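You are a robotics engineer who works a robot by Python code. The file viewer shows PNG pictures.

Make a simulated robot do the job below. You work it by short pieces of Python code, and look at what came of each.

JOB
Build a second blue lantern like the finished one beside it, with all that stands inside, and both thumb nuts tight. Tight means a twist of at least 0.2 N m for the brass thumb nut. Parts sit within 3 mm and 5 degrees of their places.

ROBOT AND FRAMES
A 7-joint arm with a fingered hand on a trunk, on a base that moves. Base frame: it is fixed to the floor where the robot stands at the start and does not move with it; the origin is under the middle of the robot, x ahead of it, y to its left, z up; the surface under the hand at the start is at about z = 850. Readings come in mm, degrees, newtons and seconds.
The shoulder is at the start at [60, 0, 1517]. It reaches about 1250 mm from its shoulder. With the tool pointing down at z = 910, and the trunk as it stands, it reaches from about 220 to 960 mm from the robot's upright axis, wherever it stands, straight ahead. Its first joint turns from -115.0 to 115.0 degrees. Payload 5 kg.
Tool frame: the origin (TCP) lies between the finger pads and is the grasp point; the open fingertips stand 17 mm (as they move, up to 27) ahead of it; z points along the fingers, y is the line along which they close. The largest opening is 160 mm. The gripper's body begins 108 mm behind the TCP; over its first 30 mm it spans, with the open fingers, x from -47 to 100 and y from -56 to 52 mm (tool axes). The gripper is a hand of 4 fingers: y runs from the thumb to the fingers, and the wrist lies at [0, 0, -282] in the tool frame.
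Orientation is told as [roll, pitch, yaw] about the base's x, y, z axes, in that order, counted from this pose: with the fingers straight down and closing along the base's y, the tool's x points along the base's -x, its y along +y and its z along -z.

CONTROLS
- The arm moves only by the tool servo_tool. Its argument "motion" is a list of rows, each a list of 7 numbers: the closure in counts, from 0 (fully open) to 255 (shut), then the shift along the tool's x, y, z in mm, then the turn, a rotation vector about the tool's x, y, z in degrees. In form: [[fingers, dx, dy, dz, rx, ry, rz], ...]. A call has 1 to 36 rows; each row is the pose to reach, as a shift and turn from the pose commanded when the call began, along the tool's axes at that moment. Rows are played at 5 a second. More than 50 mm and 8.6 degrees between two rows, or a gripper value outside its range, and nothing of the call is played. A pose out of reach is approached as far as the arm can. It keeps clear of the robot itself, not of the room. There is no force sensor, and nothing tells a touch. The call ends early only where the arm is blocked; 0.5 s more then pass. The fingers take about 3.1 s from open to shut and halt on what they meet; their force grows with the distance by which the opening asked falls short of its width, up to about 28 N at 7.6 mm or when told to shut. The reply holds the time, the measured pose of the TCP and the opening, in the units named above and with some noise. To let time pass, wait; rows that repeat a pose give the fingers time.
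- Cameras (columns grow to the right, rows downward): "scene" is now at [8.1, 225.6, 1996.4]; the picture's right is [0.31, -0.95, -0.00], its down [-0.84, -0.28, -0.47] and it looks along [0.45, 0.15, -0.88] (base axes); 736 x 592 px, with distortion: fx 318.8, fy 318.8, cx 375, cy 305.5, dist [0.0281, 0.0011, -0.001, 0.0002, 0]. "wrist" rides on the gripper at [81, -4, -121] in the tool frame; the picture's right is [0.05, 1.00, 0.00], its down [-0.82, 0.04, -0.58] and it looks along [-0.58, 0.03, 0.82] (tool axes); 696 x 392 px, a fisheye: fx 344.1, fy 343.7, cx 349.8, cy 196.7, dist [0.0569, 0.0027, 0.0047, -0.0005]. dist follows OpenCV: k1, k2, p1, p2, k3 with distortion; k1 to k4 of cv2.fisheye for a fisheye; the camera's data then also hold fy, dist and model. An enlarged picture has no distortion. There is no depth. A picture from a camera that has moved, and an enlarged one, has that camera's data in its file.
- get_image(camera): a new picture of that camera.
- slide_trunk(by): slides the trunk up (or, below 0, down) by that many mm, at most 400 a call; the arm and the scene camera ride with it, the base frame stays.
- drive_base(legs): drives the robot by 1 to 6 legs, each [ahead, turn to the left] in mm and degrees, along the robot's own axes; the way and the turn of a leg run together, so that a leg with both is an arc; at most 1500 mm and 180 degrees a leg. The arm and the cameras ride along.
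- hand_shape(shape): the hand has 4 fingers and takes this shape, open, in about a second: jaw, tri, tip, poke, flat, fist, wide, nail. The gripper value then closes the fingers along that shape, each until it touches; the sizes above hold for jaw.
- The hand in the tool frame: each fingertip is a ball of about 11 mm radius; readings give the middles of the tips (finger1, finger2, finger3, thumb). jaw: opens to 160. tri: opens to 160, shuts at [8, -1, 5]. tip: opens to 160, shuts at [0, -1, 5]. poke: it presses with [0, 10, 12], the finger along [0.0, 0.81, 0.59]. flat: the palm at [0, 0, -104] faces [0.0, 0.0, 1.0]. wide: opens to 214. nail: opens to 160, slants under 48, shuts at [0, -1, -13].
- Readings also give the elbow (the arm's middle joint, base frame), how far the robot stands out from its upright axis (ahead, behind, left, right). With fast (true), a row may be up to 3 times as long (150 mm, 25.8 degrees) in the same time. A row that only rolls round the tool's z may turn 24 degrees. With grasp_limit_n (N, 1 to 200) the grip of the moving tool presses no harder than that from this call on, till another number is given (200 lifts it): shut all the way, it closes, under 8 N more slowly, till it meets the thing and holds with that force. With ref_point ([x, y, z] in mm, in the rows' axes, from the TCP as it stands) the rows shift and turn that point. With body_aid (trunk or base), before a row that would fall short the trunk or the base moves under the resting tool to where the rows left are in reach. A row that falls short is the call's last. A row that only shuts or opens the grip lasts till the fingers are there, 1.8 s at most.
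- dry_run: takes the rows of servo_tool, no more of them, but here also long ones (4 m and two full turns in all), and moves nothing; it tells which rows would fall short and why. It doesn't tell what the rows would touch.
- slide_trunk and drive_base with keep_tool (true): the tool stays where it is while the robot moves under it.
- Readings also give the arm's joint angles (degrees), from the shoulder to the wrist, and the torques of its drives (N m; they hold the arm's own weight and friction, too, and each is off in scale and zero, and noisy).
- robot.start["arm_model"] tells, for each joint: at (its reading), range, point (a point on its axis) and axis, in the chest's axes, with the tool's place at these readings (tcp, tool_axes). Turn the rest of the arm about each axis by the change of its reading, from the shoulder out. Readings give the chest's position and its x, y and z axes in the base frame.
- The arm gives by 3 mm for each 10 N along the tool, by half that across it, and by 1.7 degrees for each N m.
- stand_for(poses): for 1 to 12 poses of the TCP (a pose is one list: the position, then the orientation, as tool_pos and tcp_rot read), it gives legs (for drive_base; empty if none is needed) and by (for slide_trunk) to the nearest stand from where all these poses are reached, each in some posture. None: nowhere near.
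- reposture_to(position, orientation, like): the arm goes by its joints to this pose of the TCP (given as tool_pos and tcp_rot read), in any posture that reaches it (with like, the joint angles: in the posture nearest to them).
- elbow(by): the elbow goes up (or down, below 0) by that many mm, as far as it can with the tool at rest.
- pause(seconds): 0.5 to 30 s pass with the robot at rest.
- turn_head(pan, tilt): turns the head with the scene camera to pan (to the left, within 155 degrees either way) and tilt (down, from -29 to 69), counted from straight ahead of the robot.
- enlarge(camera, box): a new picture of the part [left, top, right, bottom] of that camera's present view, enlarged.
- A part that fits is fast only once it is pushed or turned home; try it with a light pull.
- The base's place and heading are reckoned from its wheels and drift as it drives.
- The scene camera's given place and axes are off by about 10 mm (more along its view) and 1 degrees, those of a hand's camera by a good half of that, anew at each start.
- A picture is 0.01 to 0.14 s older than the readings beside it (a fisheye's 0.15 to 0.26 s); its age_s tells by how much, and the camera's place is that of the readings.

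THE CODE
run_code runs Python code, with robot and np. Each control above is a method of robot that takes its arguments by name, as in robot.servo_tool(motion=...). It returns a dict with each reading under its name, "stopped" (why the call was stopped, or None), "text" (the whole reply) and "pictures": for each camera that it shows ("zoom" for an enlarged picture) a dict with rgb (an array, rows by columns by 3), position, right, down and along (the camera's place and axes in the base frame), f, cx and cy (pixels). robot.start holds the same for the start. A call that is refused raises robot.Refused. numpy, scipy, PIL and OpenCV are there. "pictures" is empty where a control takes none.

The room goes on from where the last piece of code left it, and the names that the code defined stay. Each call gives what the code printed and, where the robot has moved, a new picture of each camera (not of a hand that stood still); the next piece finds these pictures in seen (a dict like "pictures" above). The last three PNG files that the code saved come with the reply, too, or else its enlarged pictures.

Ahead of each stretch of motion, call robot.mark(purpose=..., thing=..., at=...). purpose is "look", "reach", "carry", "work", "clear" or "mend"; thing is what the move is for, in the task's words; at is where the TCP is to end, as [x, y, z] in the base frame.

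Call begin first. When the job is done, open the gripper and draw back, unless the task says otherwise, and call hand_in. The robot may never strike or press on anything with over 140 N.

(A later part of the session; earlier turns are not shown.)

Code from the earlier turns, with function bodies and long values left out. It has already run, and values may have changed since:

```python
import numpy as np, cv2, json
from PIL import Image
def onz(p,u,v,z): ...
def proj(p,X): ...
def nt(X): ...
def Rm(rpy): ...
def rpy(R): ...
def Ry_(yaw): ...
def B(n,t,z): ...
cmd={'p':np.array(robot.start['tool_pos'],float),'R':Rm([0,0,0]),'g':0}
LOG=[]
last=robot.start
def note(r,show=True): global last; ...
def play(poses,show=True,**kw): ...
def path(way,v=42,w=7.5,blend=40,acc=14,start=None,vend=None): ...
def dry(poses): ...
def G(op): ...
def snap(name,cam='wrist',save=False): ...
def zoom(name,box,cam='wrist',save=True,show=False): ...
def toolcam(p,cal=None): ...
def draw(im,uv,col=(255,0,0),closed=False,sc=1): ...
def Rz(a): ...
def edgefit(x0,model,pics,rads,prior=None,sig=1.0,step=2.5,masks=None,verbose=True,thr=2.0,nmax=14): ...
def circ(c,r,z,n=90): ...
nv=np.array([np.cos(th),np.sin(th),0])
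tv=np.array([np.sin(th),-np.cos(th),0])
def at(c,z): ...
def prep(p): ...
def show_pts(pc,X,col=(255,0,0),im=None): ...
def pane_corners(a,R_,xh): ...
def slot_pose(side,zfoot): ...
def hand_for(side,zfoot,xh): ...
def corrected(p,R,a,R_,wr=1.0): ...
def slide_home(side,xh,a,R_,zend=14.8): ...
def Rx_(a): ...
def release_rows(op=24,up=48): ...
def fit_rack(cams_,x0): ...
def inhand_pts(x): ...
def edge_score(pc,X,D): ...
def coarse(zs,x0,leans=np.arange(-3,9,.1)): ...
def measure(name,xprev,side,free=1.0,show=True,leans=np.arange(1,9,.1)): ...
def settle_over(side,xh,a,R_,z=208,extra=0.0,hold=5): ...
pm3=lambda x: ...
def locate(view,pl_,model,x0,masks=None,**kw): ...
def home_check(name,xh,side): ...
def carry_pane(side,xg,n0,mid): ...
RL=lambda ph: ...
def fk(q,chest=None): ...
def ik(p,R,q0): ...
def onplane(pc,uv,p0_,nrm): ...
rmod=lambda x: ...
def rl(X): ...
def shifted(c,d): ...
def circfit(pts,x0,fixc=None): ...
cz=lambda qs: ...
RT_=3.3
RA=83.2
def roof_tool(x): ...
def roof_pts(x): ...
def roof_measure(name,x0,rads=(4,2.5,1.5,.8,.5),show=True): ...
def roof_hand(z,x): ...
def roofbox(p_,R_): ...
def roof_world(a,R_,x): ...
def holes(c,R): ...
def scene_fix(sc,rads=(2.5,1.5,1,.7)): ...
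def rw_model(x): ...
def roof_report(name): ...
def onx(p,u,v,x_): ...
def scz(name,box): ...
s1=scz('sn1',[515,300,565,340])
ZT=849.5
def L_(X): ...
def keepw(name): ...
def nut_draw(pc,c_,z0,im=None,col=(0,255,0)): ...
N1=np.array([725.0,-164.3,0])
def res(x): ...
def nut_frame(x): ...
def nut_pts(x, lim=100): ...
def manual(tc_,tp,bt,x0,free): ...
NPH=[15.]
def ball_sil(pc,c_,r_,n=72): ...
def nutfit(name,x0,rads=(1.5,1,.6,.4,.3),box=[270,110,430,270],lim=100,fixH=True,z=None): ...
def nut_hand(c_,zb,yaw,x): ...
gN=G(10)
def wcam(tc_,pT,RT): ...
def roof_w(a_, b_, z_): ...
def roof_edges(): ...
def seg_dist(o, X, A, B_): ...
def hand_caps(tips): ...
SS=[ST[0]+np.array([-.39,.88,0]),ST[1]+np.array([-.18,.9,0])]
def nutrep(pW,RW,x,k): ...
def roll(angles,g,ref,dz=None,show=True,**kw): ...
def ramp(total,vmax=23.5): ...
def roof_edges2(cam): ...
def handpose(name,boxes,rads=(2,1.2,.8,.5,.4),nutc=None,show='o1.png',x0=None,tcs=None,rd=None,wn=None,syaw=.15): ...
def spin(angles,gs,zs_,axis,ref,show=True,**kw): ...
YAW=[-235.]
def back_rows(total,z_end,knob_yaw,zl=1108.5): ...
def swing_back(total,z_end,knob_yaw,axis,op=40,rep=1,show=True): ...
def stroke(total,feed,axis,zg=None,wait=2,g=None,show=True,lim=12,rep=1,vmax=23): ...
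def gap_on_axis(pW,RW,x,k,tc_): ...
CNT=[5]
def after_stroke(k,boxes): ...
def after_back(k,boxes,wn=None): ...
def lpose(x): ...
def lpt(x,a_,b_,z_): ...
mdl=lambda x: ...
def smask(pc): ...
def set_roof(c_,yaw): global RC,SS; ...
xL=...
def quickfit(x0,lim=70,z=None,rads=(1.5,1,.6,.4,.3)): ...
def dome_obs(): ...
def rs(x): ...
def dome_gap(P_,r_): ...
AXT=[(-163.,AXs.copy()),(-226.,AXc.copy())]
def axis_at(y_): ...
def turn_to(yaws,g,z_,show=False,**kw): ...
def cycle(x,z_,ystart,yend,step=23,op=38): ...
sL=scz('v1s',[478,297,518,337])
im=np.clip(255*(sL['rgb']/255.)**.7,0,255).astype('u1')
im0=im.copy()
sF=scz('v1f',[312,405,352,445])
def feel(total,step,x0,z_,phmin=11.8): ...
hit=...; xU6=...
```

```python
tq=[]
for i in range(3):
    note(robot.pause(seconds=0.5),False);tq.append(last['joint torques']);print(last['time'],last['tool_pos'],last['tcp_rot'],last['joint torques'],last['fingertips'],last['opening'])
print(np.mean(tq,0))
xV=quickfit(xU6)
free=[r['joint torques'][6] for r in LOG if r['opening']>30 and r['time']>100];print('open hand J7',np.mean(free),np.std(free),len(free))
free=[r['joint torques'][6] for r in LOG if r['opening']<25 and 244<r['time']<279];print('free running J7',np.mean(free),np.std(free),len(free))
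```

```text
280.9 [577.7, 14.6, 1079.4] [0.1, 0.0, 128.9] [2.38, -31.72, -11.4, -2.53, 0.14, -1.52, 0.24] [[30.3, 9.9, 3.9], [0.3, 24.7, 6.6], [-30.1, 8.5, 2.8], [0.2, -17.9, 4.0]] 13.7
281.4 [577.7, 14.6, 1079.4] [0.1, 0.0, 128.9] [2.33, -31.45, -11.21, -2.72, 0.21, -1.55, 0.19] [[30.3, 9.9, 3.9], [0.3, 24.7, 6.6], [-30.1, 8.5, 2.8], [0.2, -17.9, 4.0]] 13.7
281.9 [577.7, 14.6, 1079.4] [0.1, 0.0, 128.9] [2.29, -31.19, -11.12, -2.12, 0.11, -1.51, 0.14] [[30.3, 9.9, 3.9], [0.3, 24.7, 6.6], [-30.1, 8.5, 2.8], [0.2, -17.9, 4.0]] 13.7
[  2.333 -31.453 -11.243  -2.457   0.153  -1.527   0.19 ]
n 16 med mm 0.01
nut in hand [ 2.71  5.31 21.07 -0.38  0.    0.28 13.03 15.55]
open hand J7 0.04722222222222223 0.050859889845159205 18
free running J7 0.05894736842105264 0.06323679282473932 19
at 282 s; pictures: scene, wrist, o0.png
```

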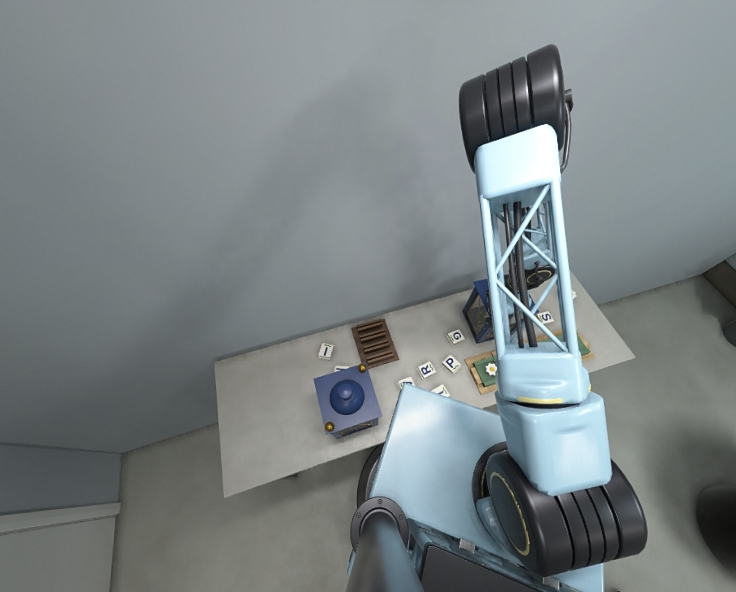

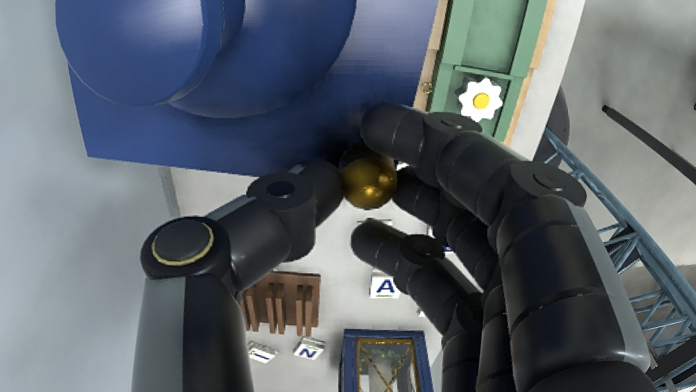

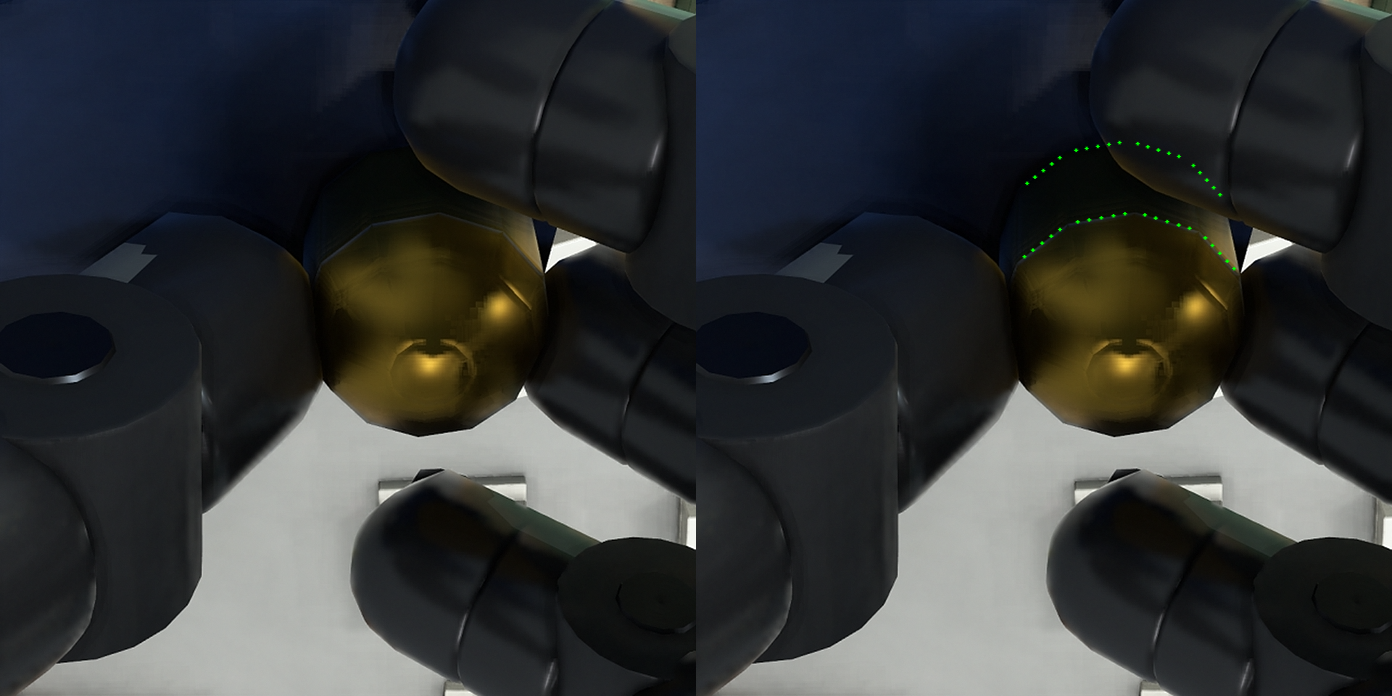

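```python
robot.mark(purpose='reach',thing='brass thumb nut',at=[576,14,1079])
play([(cmd['p'],cmd['R'],G(40))],show=False)
y0_=YAW[0];ys=list(np.linspace(y0_,-193,6)[1:]);zs_=[1084,1093,1102,1109,1112]
turn_to(ys,G(46),zs_,show=False)
note(robot.hand_shape(shape='tip'));cmd['g']=0.
w_=snap('tipw');Image.fromarray(w_['rgb']).save('o0.png')
sL=scz('tips',[440,230,580,360]);Image.fromarray(sL['rgb']).save('o1.png')
```

```text
t 286.2 stopped None pos [575.6, 13.1, 1113.7] nt [ 468.164  335.126 1113.7  ] rot [0.0, 0.0, 167.1] open 159.5
  cmd [ 576.055   14.426 1112.   ] [  0.   0. 167.] q [-28.5, 50.8, -31.3, 123.8, 68.8, 25.6, 43.7] 
  tau [0.15, -31.45, -7.5, -4.04, 0.31, -0.11, 0.08] tips [[29.1, 115.5, -7.3], [-0.4, 89.2, 7.7], [-30.3, 116.9, -8.4], [-0.6, -88.3, 5.7]] elbow [430.3, 176.4, 1802.9] 450.0 chest 1516.8
at 286 s; pictures: scene, wrist, o0.png, o1.png
```

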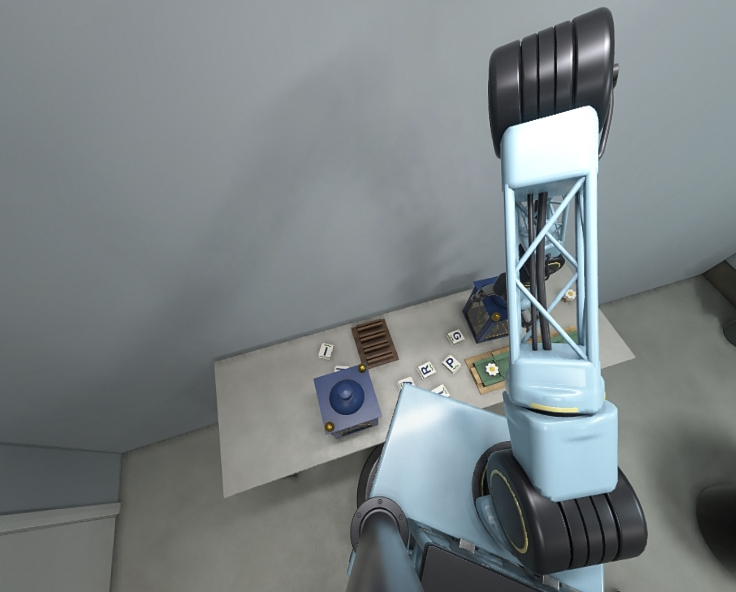

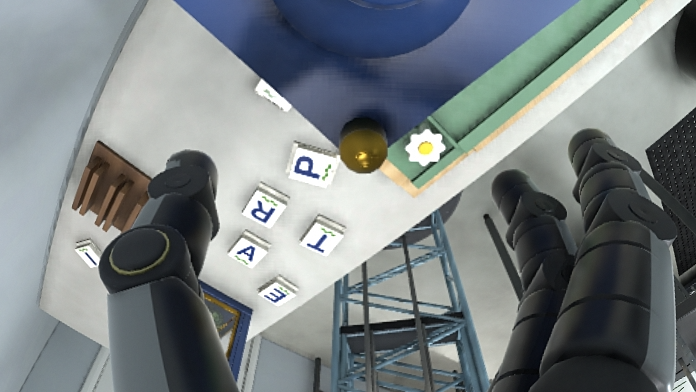

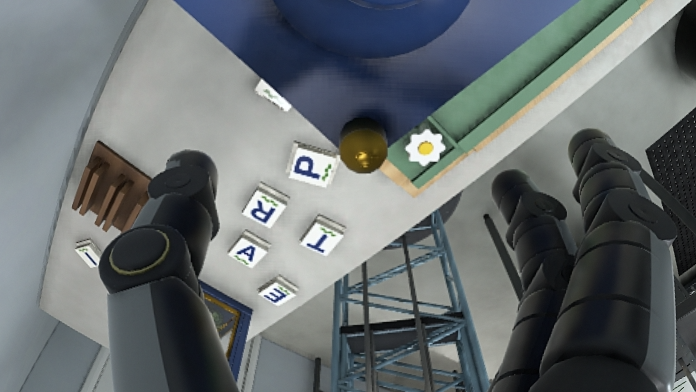

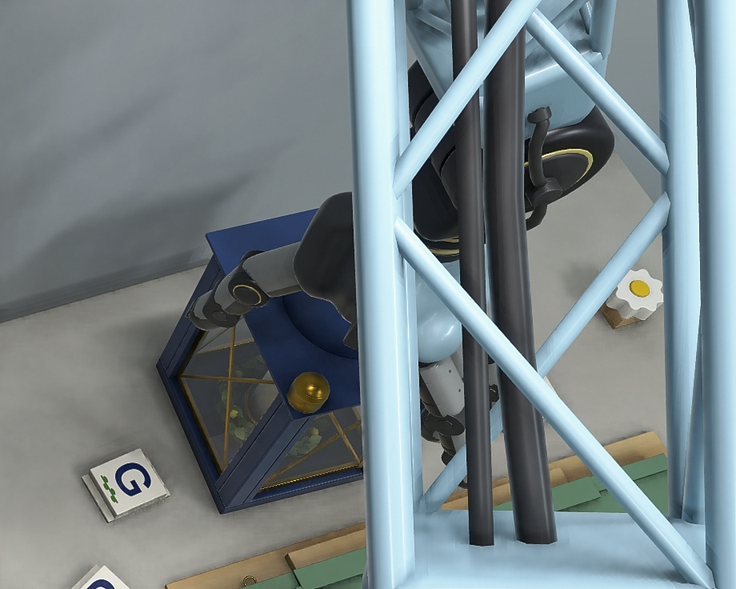

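```python
CT=np.array([0,-0.5,5.])
y0_=YAW[0];n=13
ops=np.r_[np.linspace(148,38,11),38,38,38,38];zs_=np.r_[np.linspace(1112,1108,5),1105,1102,1098,1094,1089,1084,1080.5,1078.8,1078.8,1078.8];ys=np.r_[np.linspace(y0_,-182,9)[1:],[-182]*7]
turn_to(list(ys),[G(o) for o in ops],list(zs_),show=True)
CNT[0]+=1;nm='t%d'%CNT[0];keepw(nm)
xW,tc_=nutfit(nm,np.array([0.5,-0.5,20.7,0,0,19.5]),rads=(2.5,1.5,1,.6,.4,.3),lim=100,z=20.7)
pW,RW,wcs=handpose(nm,[[180,0,640,260],[280,60,460,240]],rads=(4,3,2,1.2,.8,.5,.4),nutc=[xW[:3]],x0=np.array([1,-1.5,-.5,0,0,.2]),syaw=1);gap_on_axis(pW,RW,xW,0,tc_)
```

```text
t 289.7 stopped None pos [574.8, 7.8, 1080.0] nt [ 464.342  338.884 1080.   ] rot [0.3, -0.1, 178.0] open 39.6
  cmd [ 574.903    9.67  1078.8  ] [  0.   0. 178.] q [-23.3, 53.2, -25.5, 122.6, 71.1, 21.2, 29.5] 
  tau [-0.42, -32.84, -6.84, -2.97, 0.22, -0.12, 0.11] tips [[30.5, 125.4, -14.8], [0.5, 28.4, 5.8], [-29.8, 122.7, -12.8], [0.1, -32.9, 3.8]] elbow [457.9, 148.1, 1786.6] 455.0 chest 1518.1
n 37 med mm 0.01
nut in hand [ 0.58 -0.94 20.46  0.38  0.33 19.37 13.03 15.55]
n 324 med mm 0.02
hand against the roof: shift [ 0.7  -0.81 -1.7   0.13 -0.06  0.19] TCP [ 575.5     6.99 1078.3 ] [  0.17  -0.04 178.19]
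scale 0.9799 gap by axis 3.35 side miss [ 0.02 -0.45] gap by size 0.53
at 290 s; pictures: scene, wrist, o0.png, o1.png
```

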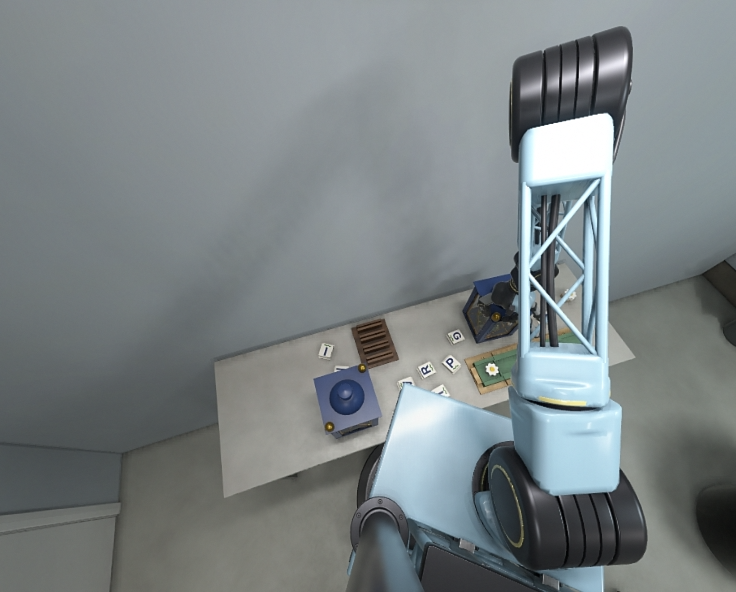

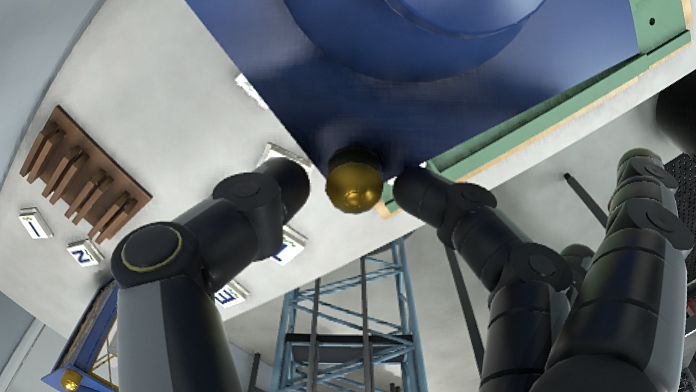

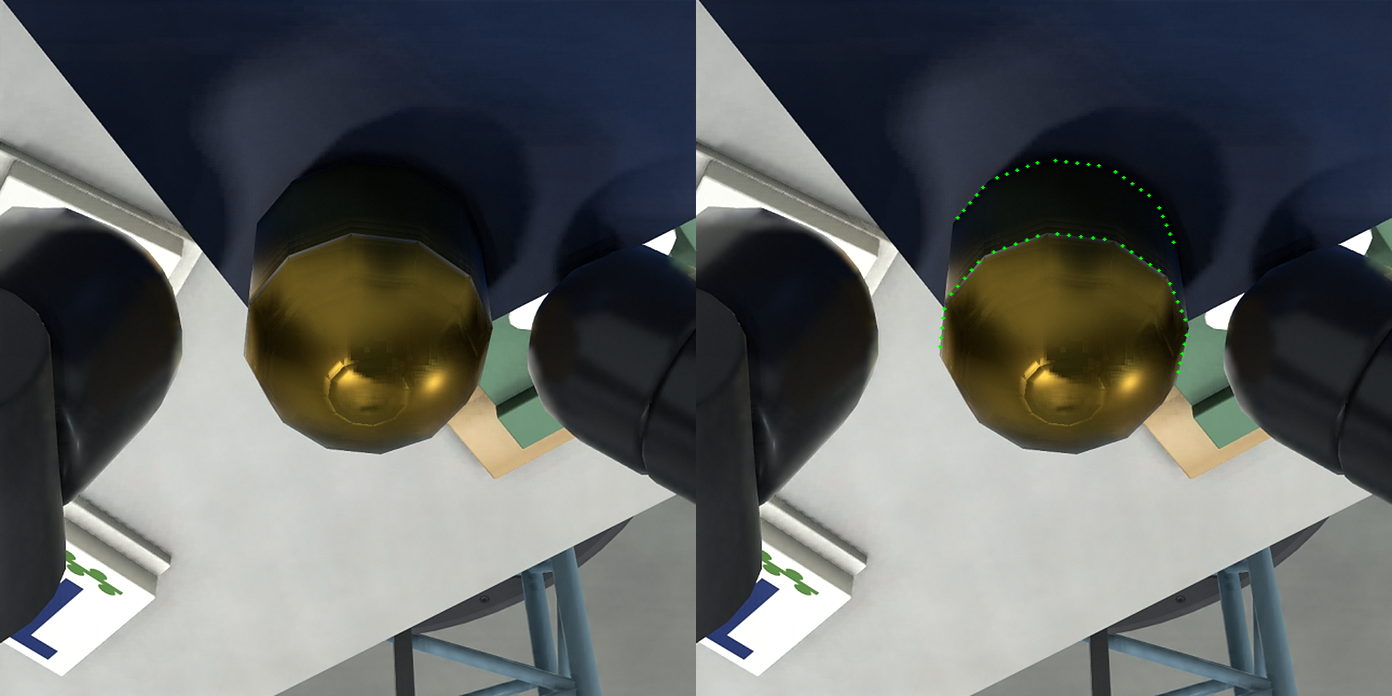

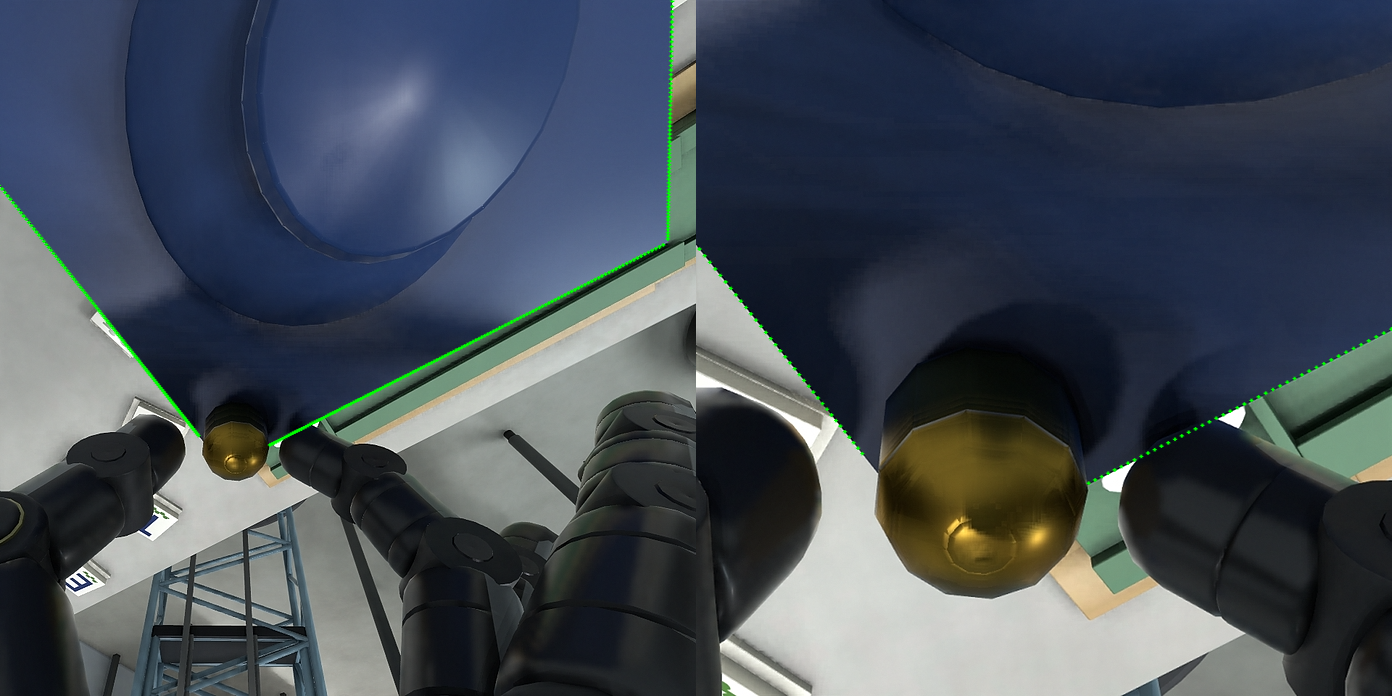

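```python
AXs=cmd['p']+cmd['R']@[xW[0],xW[1],5];dAX=AXs-axis_at(YAW[0]);dAX[2]=0;print(dAX)
AXT=[(a,b+dAX) for a,b in AXT];CT=np.array([0,-1.,5.])
robot.mark(purpose='work',thing='brass thumb nut',at=[575,9,1078])
y_=YAW[0];turn_to([y_]*4,[G(30),G(19),G(19),G(19)],1077.9,show=True,grasp_limit_n=200)
xW2=quickfit(np.array([0,-1,19.8,0,0,19.4]))
```

```text
[0.598 0.421 0.   ]
t 291.7 stopped None pos [574.5, 8.0, 1078.6] nt [ 464.222  338.544 1078.6  ] rot [0.3, -0.1, 178.0] open 22.6
  cmd [ 575.483    9.592 1077.9  ] [  0.   0. 178.] q [-23.3, 53.3, -25.5, 122.5, 71.1, 21.2, 29.5] 
  tau [0.22, -33.01, -7.25, -4.0, 0.13, -0.43, 0.07] tips [[29.4, 106.2, -1.4], [0.7, 19.8, 6.6], [-29.9, 101.7, 0.7], [-0.5, -22.6, 3.5]] elbow [457.8, 150.8, 1785.4] 457.0 chest 1518.1
n 24 med mm 0.0
nut in hand [ 0.32 -0.52 19.74  0.2  -0.2  19.34 13.03 15.55]
at 292 s; pictures: scene, wrist, o0.png
```

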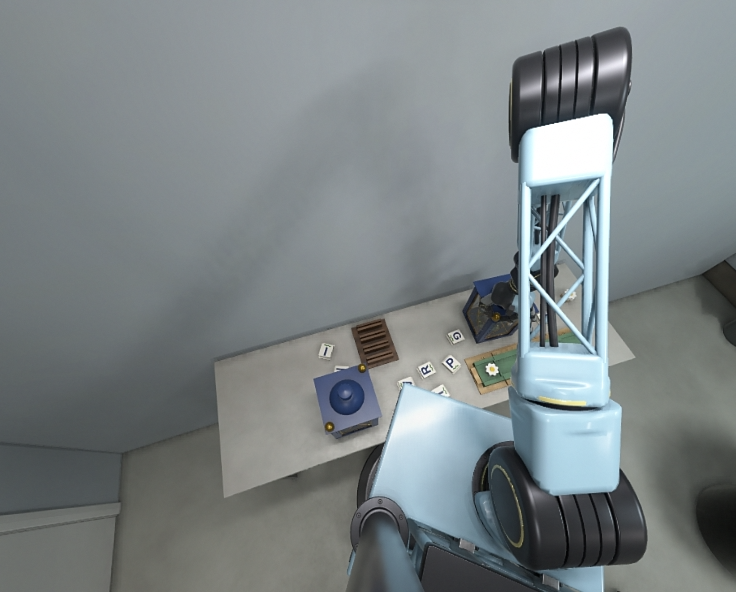

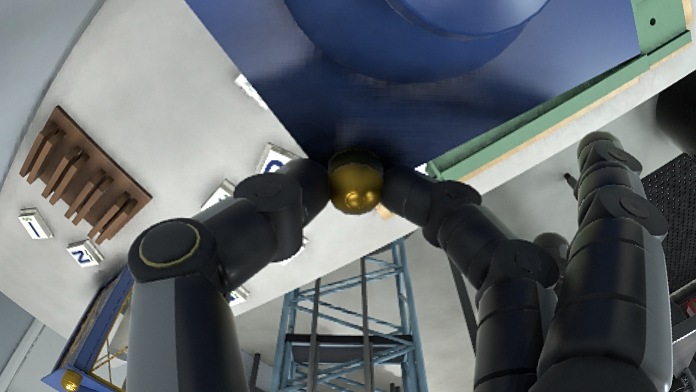

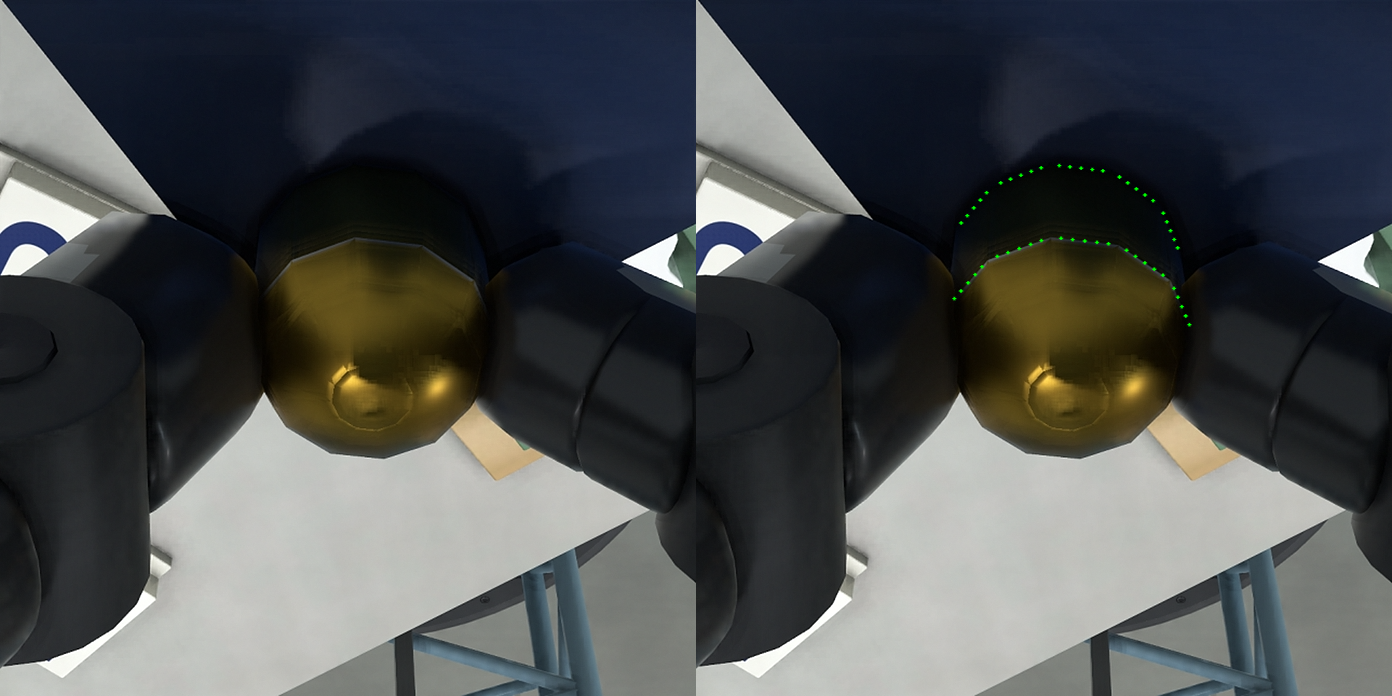

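```python
y_=YAW[0];turn_to([y_]*2,[G(10)]*2,1077.9,show=True)
xW3=quickfit(xW2);ph_start=xW3[5]-YAW[0]
def twist(deg,x0,z_,steps=None):
    y_=YAW[0];n=int(np.ceil(deg/4.01));turn_to([y_-deg*(i+1)/n for i in range(n)]+[y_-deg]*2,cmd['g'],z_,show=True)
    x=quickfit(np.r_[x0[:5],x0[5]-deg*.4],rads=(2,1.5,1,.6,.4,.3))
    print('hand yaw',last['tcp_rot'][2],'nut turned by',round(x[5]-x0[5]+deg,1),'J7',last['joint torques'][6]);return x
xW4=twist(12,xW3,1077.9)
```

```text
t 292.5 stopped None pos [574.5, 8.3, 1078.3] nt [ 464.402  338.304 1078.3  ] rot [0.3, -0.1, 178.0] open 21.5
  cmd [ 575.483    9.592 1077.9  ] [  0.   0. 178.] q [-23.3, 53.3, -25.4, 122.5, 71.2, 21.2, 29.5] 
  tau [0.58, -32.57, -8.21, -3.44, 0.09, -0.73, 0.09] tips [[30.3, 100.3, 1.5], [0.4, 19.2, 4.9], [-29.6, 95.7, 4.0], [0.6, -22.3, 2.4]] elbow [457.8, 150.8, 1785.4] 457.0 chest 1518.1
n 23 med mm 0.0
nut in hand [ 0.23 -0.26 19.65  0.08 -0.39 19.26 13.03 15.55]
t 293.9 stopped None pos [574.7, 8.8, 1077.7] nt [ 464.862  338.024 1077.7  ] rot [0.1, 0.2, 166.6] open 21.9
  cmd [ 575.533   10.012 1077.9  ] [  0.   0. 166.] q [-24.6, 53.8, -27.0, 122.7, 73.6, 22.3, 38.9] 
  tau [-0.19, -34.51, -8.86, -6.42, 0.69, -0.74, 0.66] tips [[29.6, 95.5, 4.1], [0.4, 19.2, 4.9], [-30.3, 94.2, 4.3], [0.6, -22.3, 2.4]] elbow [454.6, 159.1, 1780.0] 459.0 chest 1518.3
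n 25 med mm 0.02
nut in hand [ 1.1  -0.39 19.87  0.8   0.87 11.74 13.03 15.55]
hand yaw 166.6 nut turned by 4.5 J7 0.66
at 294 s; pictures: scene, wrist, o0.png
```

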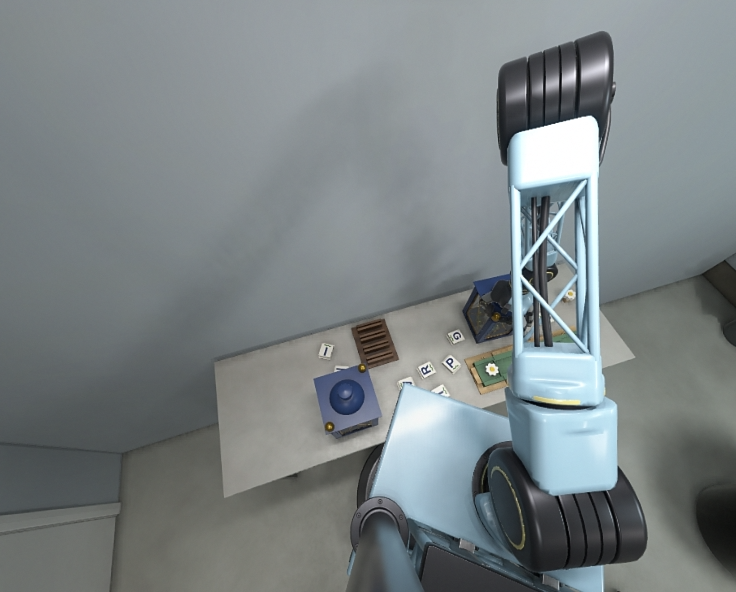

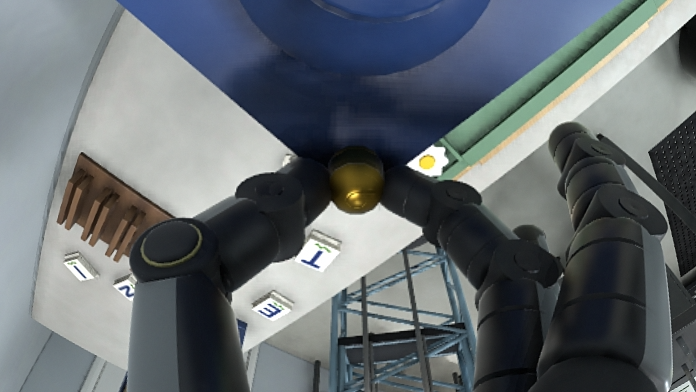

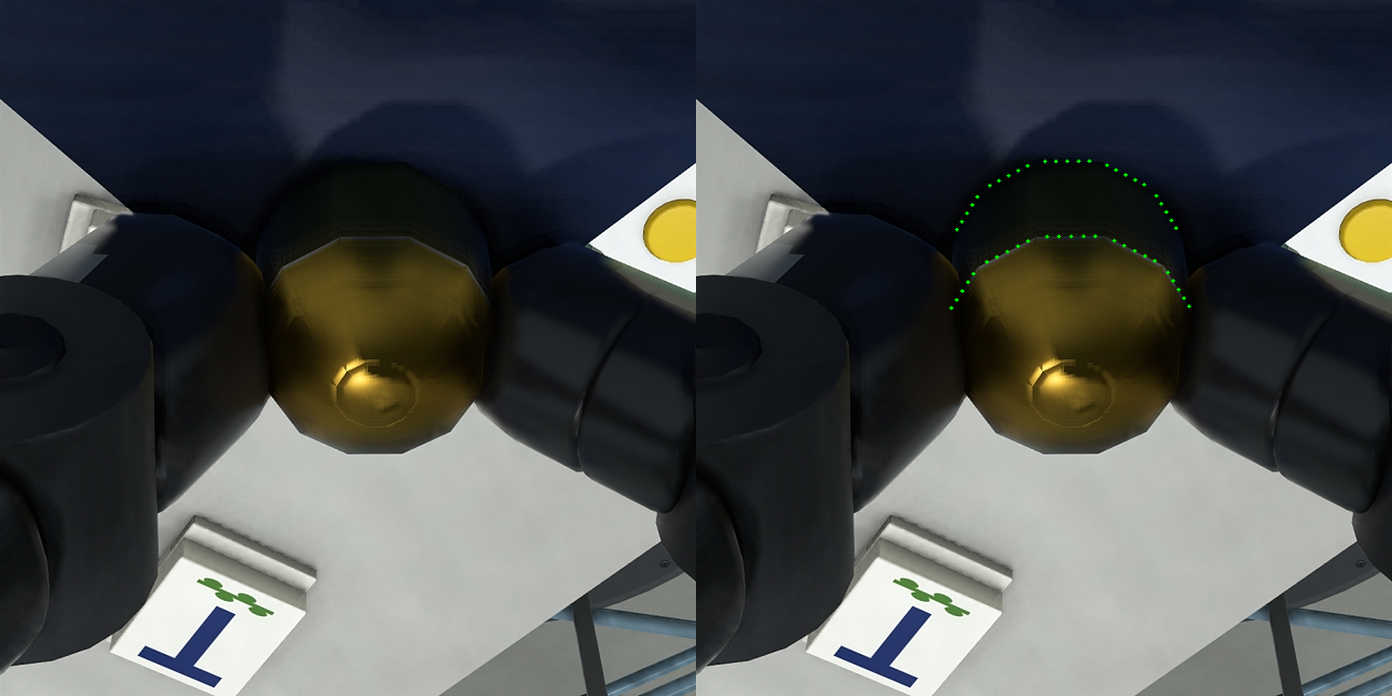

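```python
CNT[0]+=1;nm='t%d'%CNT[0];keepw(nm)
pW,RW,wcs=handpose(nm,[[120,0,640,260],[250,60,480,240]],rads=(3,2,1.2,.8,.5,.4),nutc=[xW4[:3]],x0=np.array([1,-1,-1,0,0,.2]),syaw=1)
sL=scz('w1s',[445,262,565,360]);sB=scz('w1s2',[455,275,505,345])
xL2=edgefit(xL,mdl,[lambda x:sL,lambda x:sB],[2.5,1.5,1,.7],masks=[smask(sL),smask(sB)],nmax=25,prior=lambda x:np.r_[x[3:5]/1.,(x[2]-849)/1.]);print(xL2,xL)
print('nut1',nt(N1))
for nm_,u,v,z_ in(('Sfl',285,228,4),('Sfl',368,374,4),('Sfl',571,317,4),('Stop',322,205,12),('Stop',405,356,12),('Stop',569,307,12),('Stop',484,164,12)): print(nm_,(nt(onz(s1,u,v,ZT+z_))-nt(N1))[:2].round(1))
sF=scz('w1f',[540,270,600,320]);Image.fromarray(sF['rgb']).save('o0.png')
```

```text
n 341 med mm 0.02
hand against the roof: shift [ 0.41 -0.9  -0.24 -0.01  0.37  0.52] TCP [ 575.11    7.9  1077.46] [  0.2   -0.16 167.12]
[(269, 0.1), (275, 0.07)]
[668.238 -10.338 848.736   0.65    0.492  33.653] [668.209 -10.632 848.808   0.638   0.405  33.596]
nut1 [481.122 566.693   0.   ]
Sfl [16.9 37.7]
Sfl [-28.8  36. ]
Sfl [-30.4  97.6]
Stop [17.5 45.6]
Stop [-29.3  42.9]
Stop [-29.7  92.9]
Stop [15.3 94.6]
at 294 s; pictures: o1.png, o0.png
```

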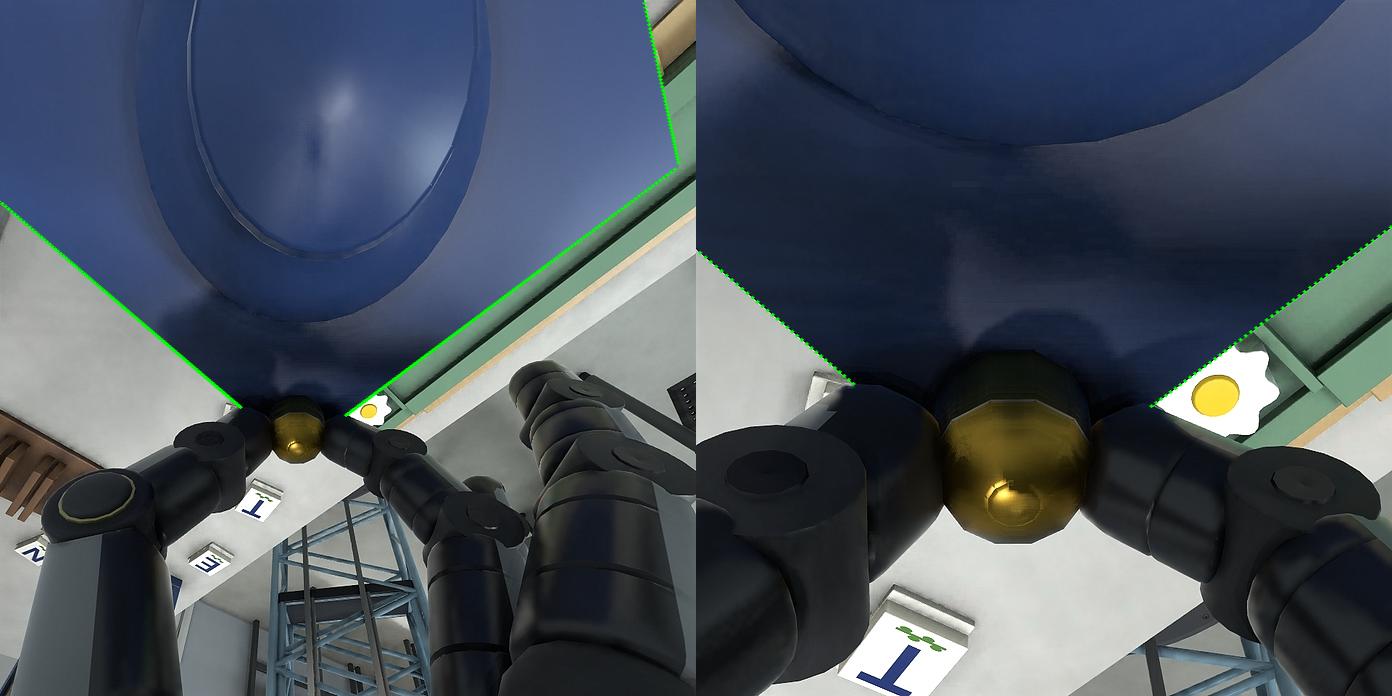

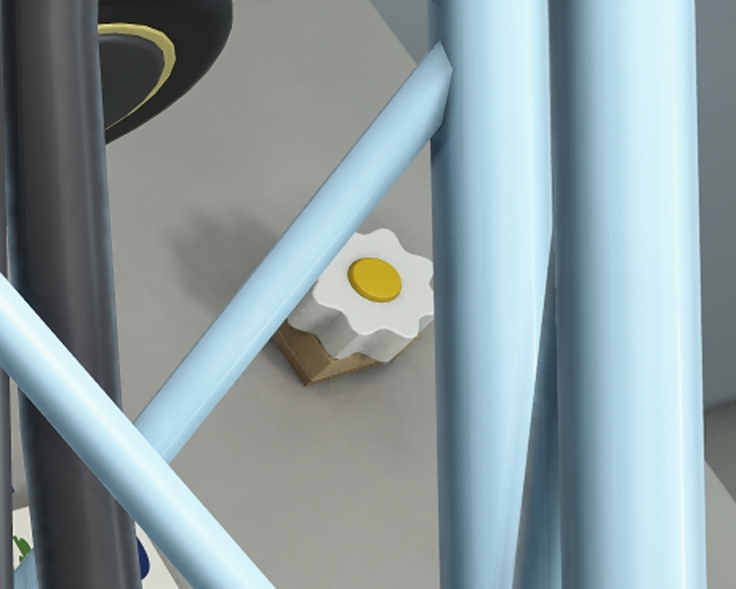

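```python
for u,v,z_ in((309,386,0),(272,335,0),(375,279,34),(434,300,33),(386,229,33),(315,290,33)): print((nt(onz(sF,u,v,ZT+z_))-nt(N1))[:2].round(1))
def hand_pts(op,park=123.):
    """balls (centre, radius) that cover the hand in the tip shape"""
    f_=11+op/2;t_=-13-op/2;P_=[]
    def cap(A,B_,r_,n=6): P_.extend([(np.array(A,float)+(np.array(B_,float)-A)*s,r_) for s in np.linspace(0,1,n)])
    dip=[0,30.2+(f_-10)*.8,-14];pip=[0,49+(f_-10)*.55,-48.5];cap([0,f_,6],dip,11);cap(dip,pip,13);cap(pip,[0,36,-108],14)
    dip=[0,-32.6+(t_+22)*.8,-18];pip=[0,-57+(t_+22)*.55,-50];cap([0,t_,4],dip,13);cap(dip,pip,15);cap(pip,[0,-40,-108],17)
    zp=np.interp(park,[95,106,123],[4,-1,-13])
    for x_ in(-30,30): cap([x_,park,zp],[x_,park*.8,-50],12);cap([x_,park*.8,-50],[x_,36,-108],15)
    for x_ in(-30,30):
        for y_ in(-37,32): cap([x_,y_,-120],[x_,y_,-150],20,3)
    cap([-54,0,-115],[-54,0,-140],12,3);cap([0,0,-170],[0,0,-200],38,3);cap([0,0,-215],[0,0,-240],50,3);cap([0,0,-282],[0,0,-282],72,1)
    for y_ in(-12,4): cap([90,y_,-118],[90,y_,-130],11,2)
    cap([50,-4,-135],[85,-4,-125],10)
    return np.array([p for p,_ in P_]),np.array([r for _,r in P_])
def boxd(X,c_,yaw,h):
    q=abs((X-c_)@Rz(yaw))-h;return np.linalg.norm(np.maximum(q,0),axis=1)+np.minimum(q.max(1),0)
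LCc=np.array([669.,-9.,0]);FL=N1+nv*42+tv*183
def clear(p_,R_,op,park=123.):
    P_,r_=hand_pts(op,park);X=P_@R_.T+p_;out={}
    out['body']=(boxd(X,at(LCc,951),33.6,np.array([75,75,102]))-r_).min();out['roof']=(boxd(X,at(LCc,1055.6),33.6,np.array([83.2,83.2,1.7]))-r_).min()
    q=X-at(LCc,0);rr=np.hypot(q[:,0],q[:,1]);out['knob']=(np.hypot(np.maximum(rr-22,0),np.maximum(abs(q[:,2]-1108)-22,0))-r_).min()
    a_=np.linspace(0,np.pi/2,60);out['dome']=(np.hypot(rr[:,None]-52*np.cos(a_),q[:,2:3]-1055.6-34*np.sin(a_)).min(1)-r_).min()
    out['nutA']=(np.hypot(np.maximum(np.hypot(X[:,0]-576,X[:,1]-11.5)-13,0),np.maximum(abs(X[:,2]-1070)-13,0))-r_).min()
    out['S']=min((boxd(X,at(N1+nv*-6.5+tv*67,ZT+2),35,np.array([23.5,31,2]))-r_).min(),(boxd(X,at(N1+nv*-6.5+tv*69,ZT+6),35,np.array([23.5,25,6]))-r_).min())
    out['flower']=(boxd(X,at(FL,ZT+18),36.9,np.array([26,26,18]))-r_).min();out['sign']=(boxd(X,B(345,500,ZT+15),36.9,np.array([69,250,15]))-r_).min()
    out['wall']=(695-X@nv-r_).min();return {k:round(float(v),1) for k,v in out.items()}
for yw in(-143,-130,-122,-115,-108):
    print(yw,clear(at(N1,ZT+19.5)+Ry_(yw)@[0,0,0],Ry_(yw),35),clear(at(N1,ZT+19.5),Ry_(yw),25,97)['S'],clear(at(N1,ZT+90),Ry_(yw),35)['roof'])
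```

```text
[ 33.6 188.4]
[ 55.4 187.6]
[ 52.5 206.7]
[ 39.4 222.1]
[ 69.2 222.8]
[ 55.2 185.3]
-143 {'body': 6.8, 'roof': 31.6, 'knob': 72.6, 'dome': 59.1, 'nutA': 155.8, 'S': 1.2, 'flower': 22.1, 'sign': 25.4, 'wall': 112.9} -6.2 18.5
-130 {'body': 9.2, 'roof': 28.2, 'knob': 72.6, 'dome': 55.7, 'nutA': 155.8, 'S': 1.8, 'flower': 23.0, 'sign': 43.7, 'wall': 114.3} -3.5 13.3
-122 {'body': 12.2, 'roof': 26.7, 'knob': 72.6, 'dome': 55.0, 'nutA': 155.8, 'S': 2.8, 'flower': 19.4, 'sign': 38.2, 'wall': 117.5} -3.9 11.1
-115 {'body': 15.7, 'roof': 26.0, 'knob': 72.6, 'dome': 55.3, 'nutA': 155.8, 'S': 3.9, 'flower': 22.4, 'sign': 33.5, 'wall': 117.5} -4.7 9.0
-108 {'body': 9.0, 'roof': 25.7, 'knob': 72.6, 'dome': 56.5, 'nutA': 154.5, 'S': 5.4, 'flower': 27.1, 'sign': 29.2, 'wall': 106.6} 3.8 0.8
at 294 s; pictures: none, as the robot has not moved
```

```python
FL=N1+nv*50+tv*205
bvn=Rz(33.6)@[0,-1,0];avn=Rz(33.6)@[1,0,0]
pA=cmd['p'].copy();RA_=cmd['R'].copy();Rn1=Ry_(-110);g35=G(36)
way=[(at(pA,1125),RA_,G(40),25),(at(pA+bvn*50-avn*12,1152),Ry_(-178),G(40)),(at(N1-bvn*25-avn*15,1150),Ry_(-140),G(38)),(at(N1+bvn*22,1075),Ry_(-116),g35),(at(N1+bvn*18,ZT+110),Rn1,g35),(at(N1+bvn*12,ZT+72),Rn1,g35,20),(at(N1+bvn*3,ZT+54),Rn1,g35,10)]
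Pp=path(way,blend=[25,40,50,40,20,10,0],start=(pA,RA_,G(40)));Pp+=[Pp[-1]]*2;print(len(Pp));dry(Pp)
for p_,R_,g_ in Pp:
    c_=clear(p_,R_,160*(1-g_/255));k=min(c_,key=c_.get);print(p_.round(0),round(rpy(R_)[2]),k,c_[k])
```

```text
23
every row is in reach
fingertips at the last pose, as now bent (base frame): [[826.0, -172.0, 900.0], [744.0, -174.0, 899.0], [805.0, -228.0, 899.0], [706.0, -160.0, 901.0]]
[ 576.   10. 1086.] 166 nutA 5.4
[ 576.   10. 1107.] 166 nutA 14.2
[ 579.    1. 1129.] 169 nutA 30.5
[ 586.  -18. 1141.] 175 nutA 40.8
[ 597.  -40. 1149.] -177 knob 40.4
[ 615.  -62. 1152.] -170 knob 31.7
[ 635.  -83. 1151.] -163 knob 29.9
[ 655. -105. 1151.] -156 knob 39.4
[ 675. -126. 1150.] -149 knob 57.3
[ 693. -145. 1145.] -141 roof 71.6
[ 708. -159. 1131.] -134 roof 63.5
[ 720. -169. 1109.] -127 roof 54.8
[ 731. -178. 1084.] -120 roof 54.7
[ 736. -182. 1045.] -115 roof 41.6
[ 736. -181. 1004.] -112 roof 28.4
[ 735. -180.  971.] -111 roof 35.2
[ 734. -178.  950.] -110 roof 21.5
[ 732. -176.  931.] -110 roof 16.9
[ 731. -173.  919.] -110 roof 13.9
[ 728. -170.  910.] -110 roof 13.6
[ 727. -167.  904.] -110 roof 12.6
[ 727. -167.  904.] -110 roof 12.6
[ 727. -167.  904.] -110 roof 12.6
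at 294 s; pictures: scene, wrist
```

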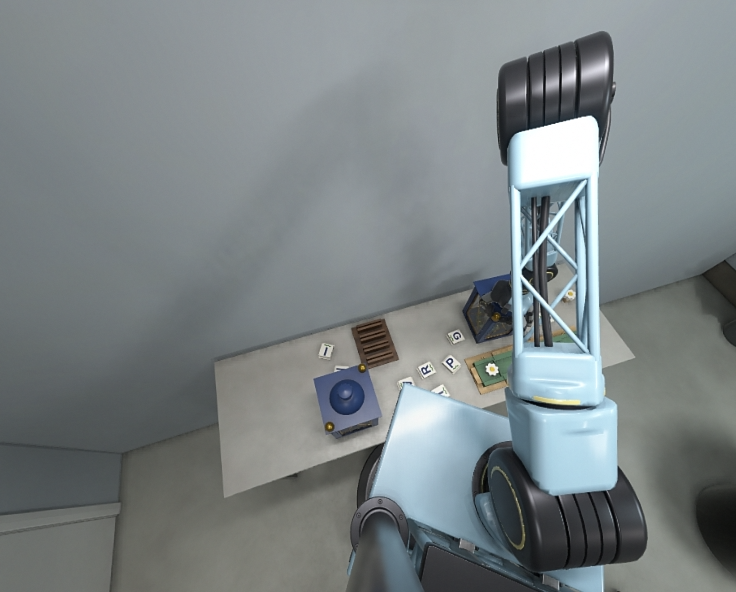

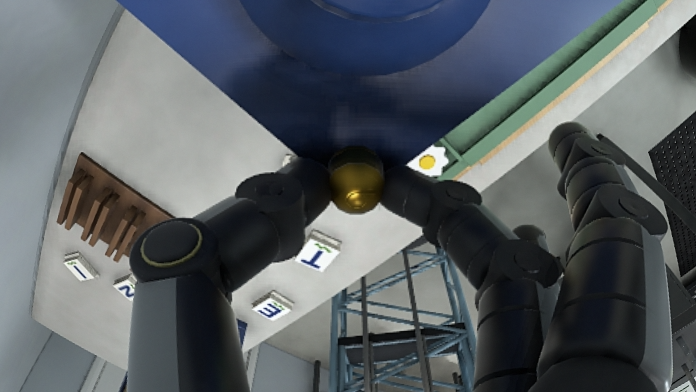

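```python
robot.mark(purpose='clear',thing='brass thumb nut',at=[576,10,1125])
play([(pA,RA_,G(40))],show=True)
robot.mark(purpose='reach',thing='second brass thumb nut',at=[725,-164.3,869.5])
play(Pp);keepw('x1')
pT=np.array(last['tool_pos']);RT=Rm(last['tcp_rot']);c_=RT.T@(at(N1,ZT)-pT);print(c_)
zn=zoom('x1z',[270,80,430,240],save=False);tc_=toolcam(prep(zn));NPH[0]=0
Image.fromarray(np.hstack([zn['rgb'],show_pts(tc_,nut_pts(np.r_[c_,0,0,0])[0],(0,255,0))])).save('o0.png')
sL=scz('x1s',[450,262,560,350]);Image.fromarray(sL['rgb']).save('o1.png')
```

```text
t 295.6 stopped None pos [574.1, 8.4, 1079.5] nt [ 464.142  337.984 1079.5  ] rot [0.0, 0.2, 166.0] open 40.4
  cmd [ 575.533   10.012 1077.9  ] [  0.   0. 166.] q [-24.7, 53.8, -27.1, 122.6, 73.7, 22.5, 39.6] 
  tau [-0.63, -32.29, -6.85, -3.27, 0.22, -0.09, -0.03] tips [[30.1, 123.4, -14.2], [0.4, 30.5, 6.2], [-29.5, 124.2, -15.3], [0.5, -32.0, 4.3]] elbow [456.3, 161.7, 1784.1] 462.0 chest 1518.3
t 300.3 stopped None pos [726.6, -168.3, 904.4] nt [480.    570.852 904.4  ] rot [0.1, -0.3, -109.8] open 36.7
  cmd [ 726.66  -166.799  903.5  ] [   0.    0. -110.] q [2.3, 76.3, -16.3, 85.9, 41.7, 23.9, -25.5] 
  tau [0.32, -42.57, -5.05, -6.25, 0.24, -0.22, 0.04] tips [[29.8, 123.7, -15.0], [-0.4, 28.5, 6.2], [-30.7, 125.4, -15.4], [0.0, -31.3, 3.7]] elbow [554.0, -30.5, 1593.3] 425.0 chest 1516.4
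[ 3.509 -2.956 54.877]
at 300 s; pictures: scene, wrist, o0.png, o1.png
```

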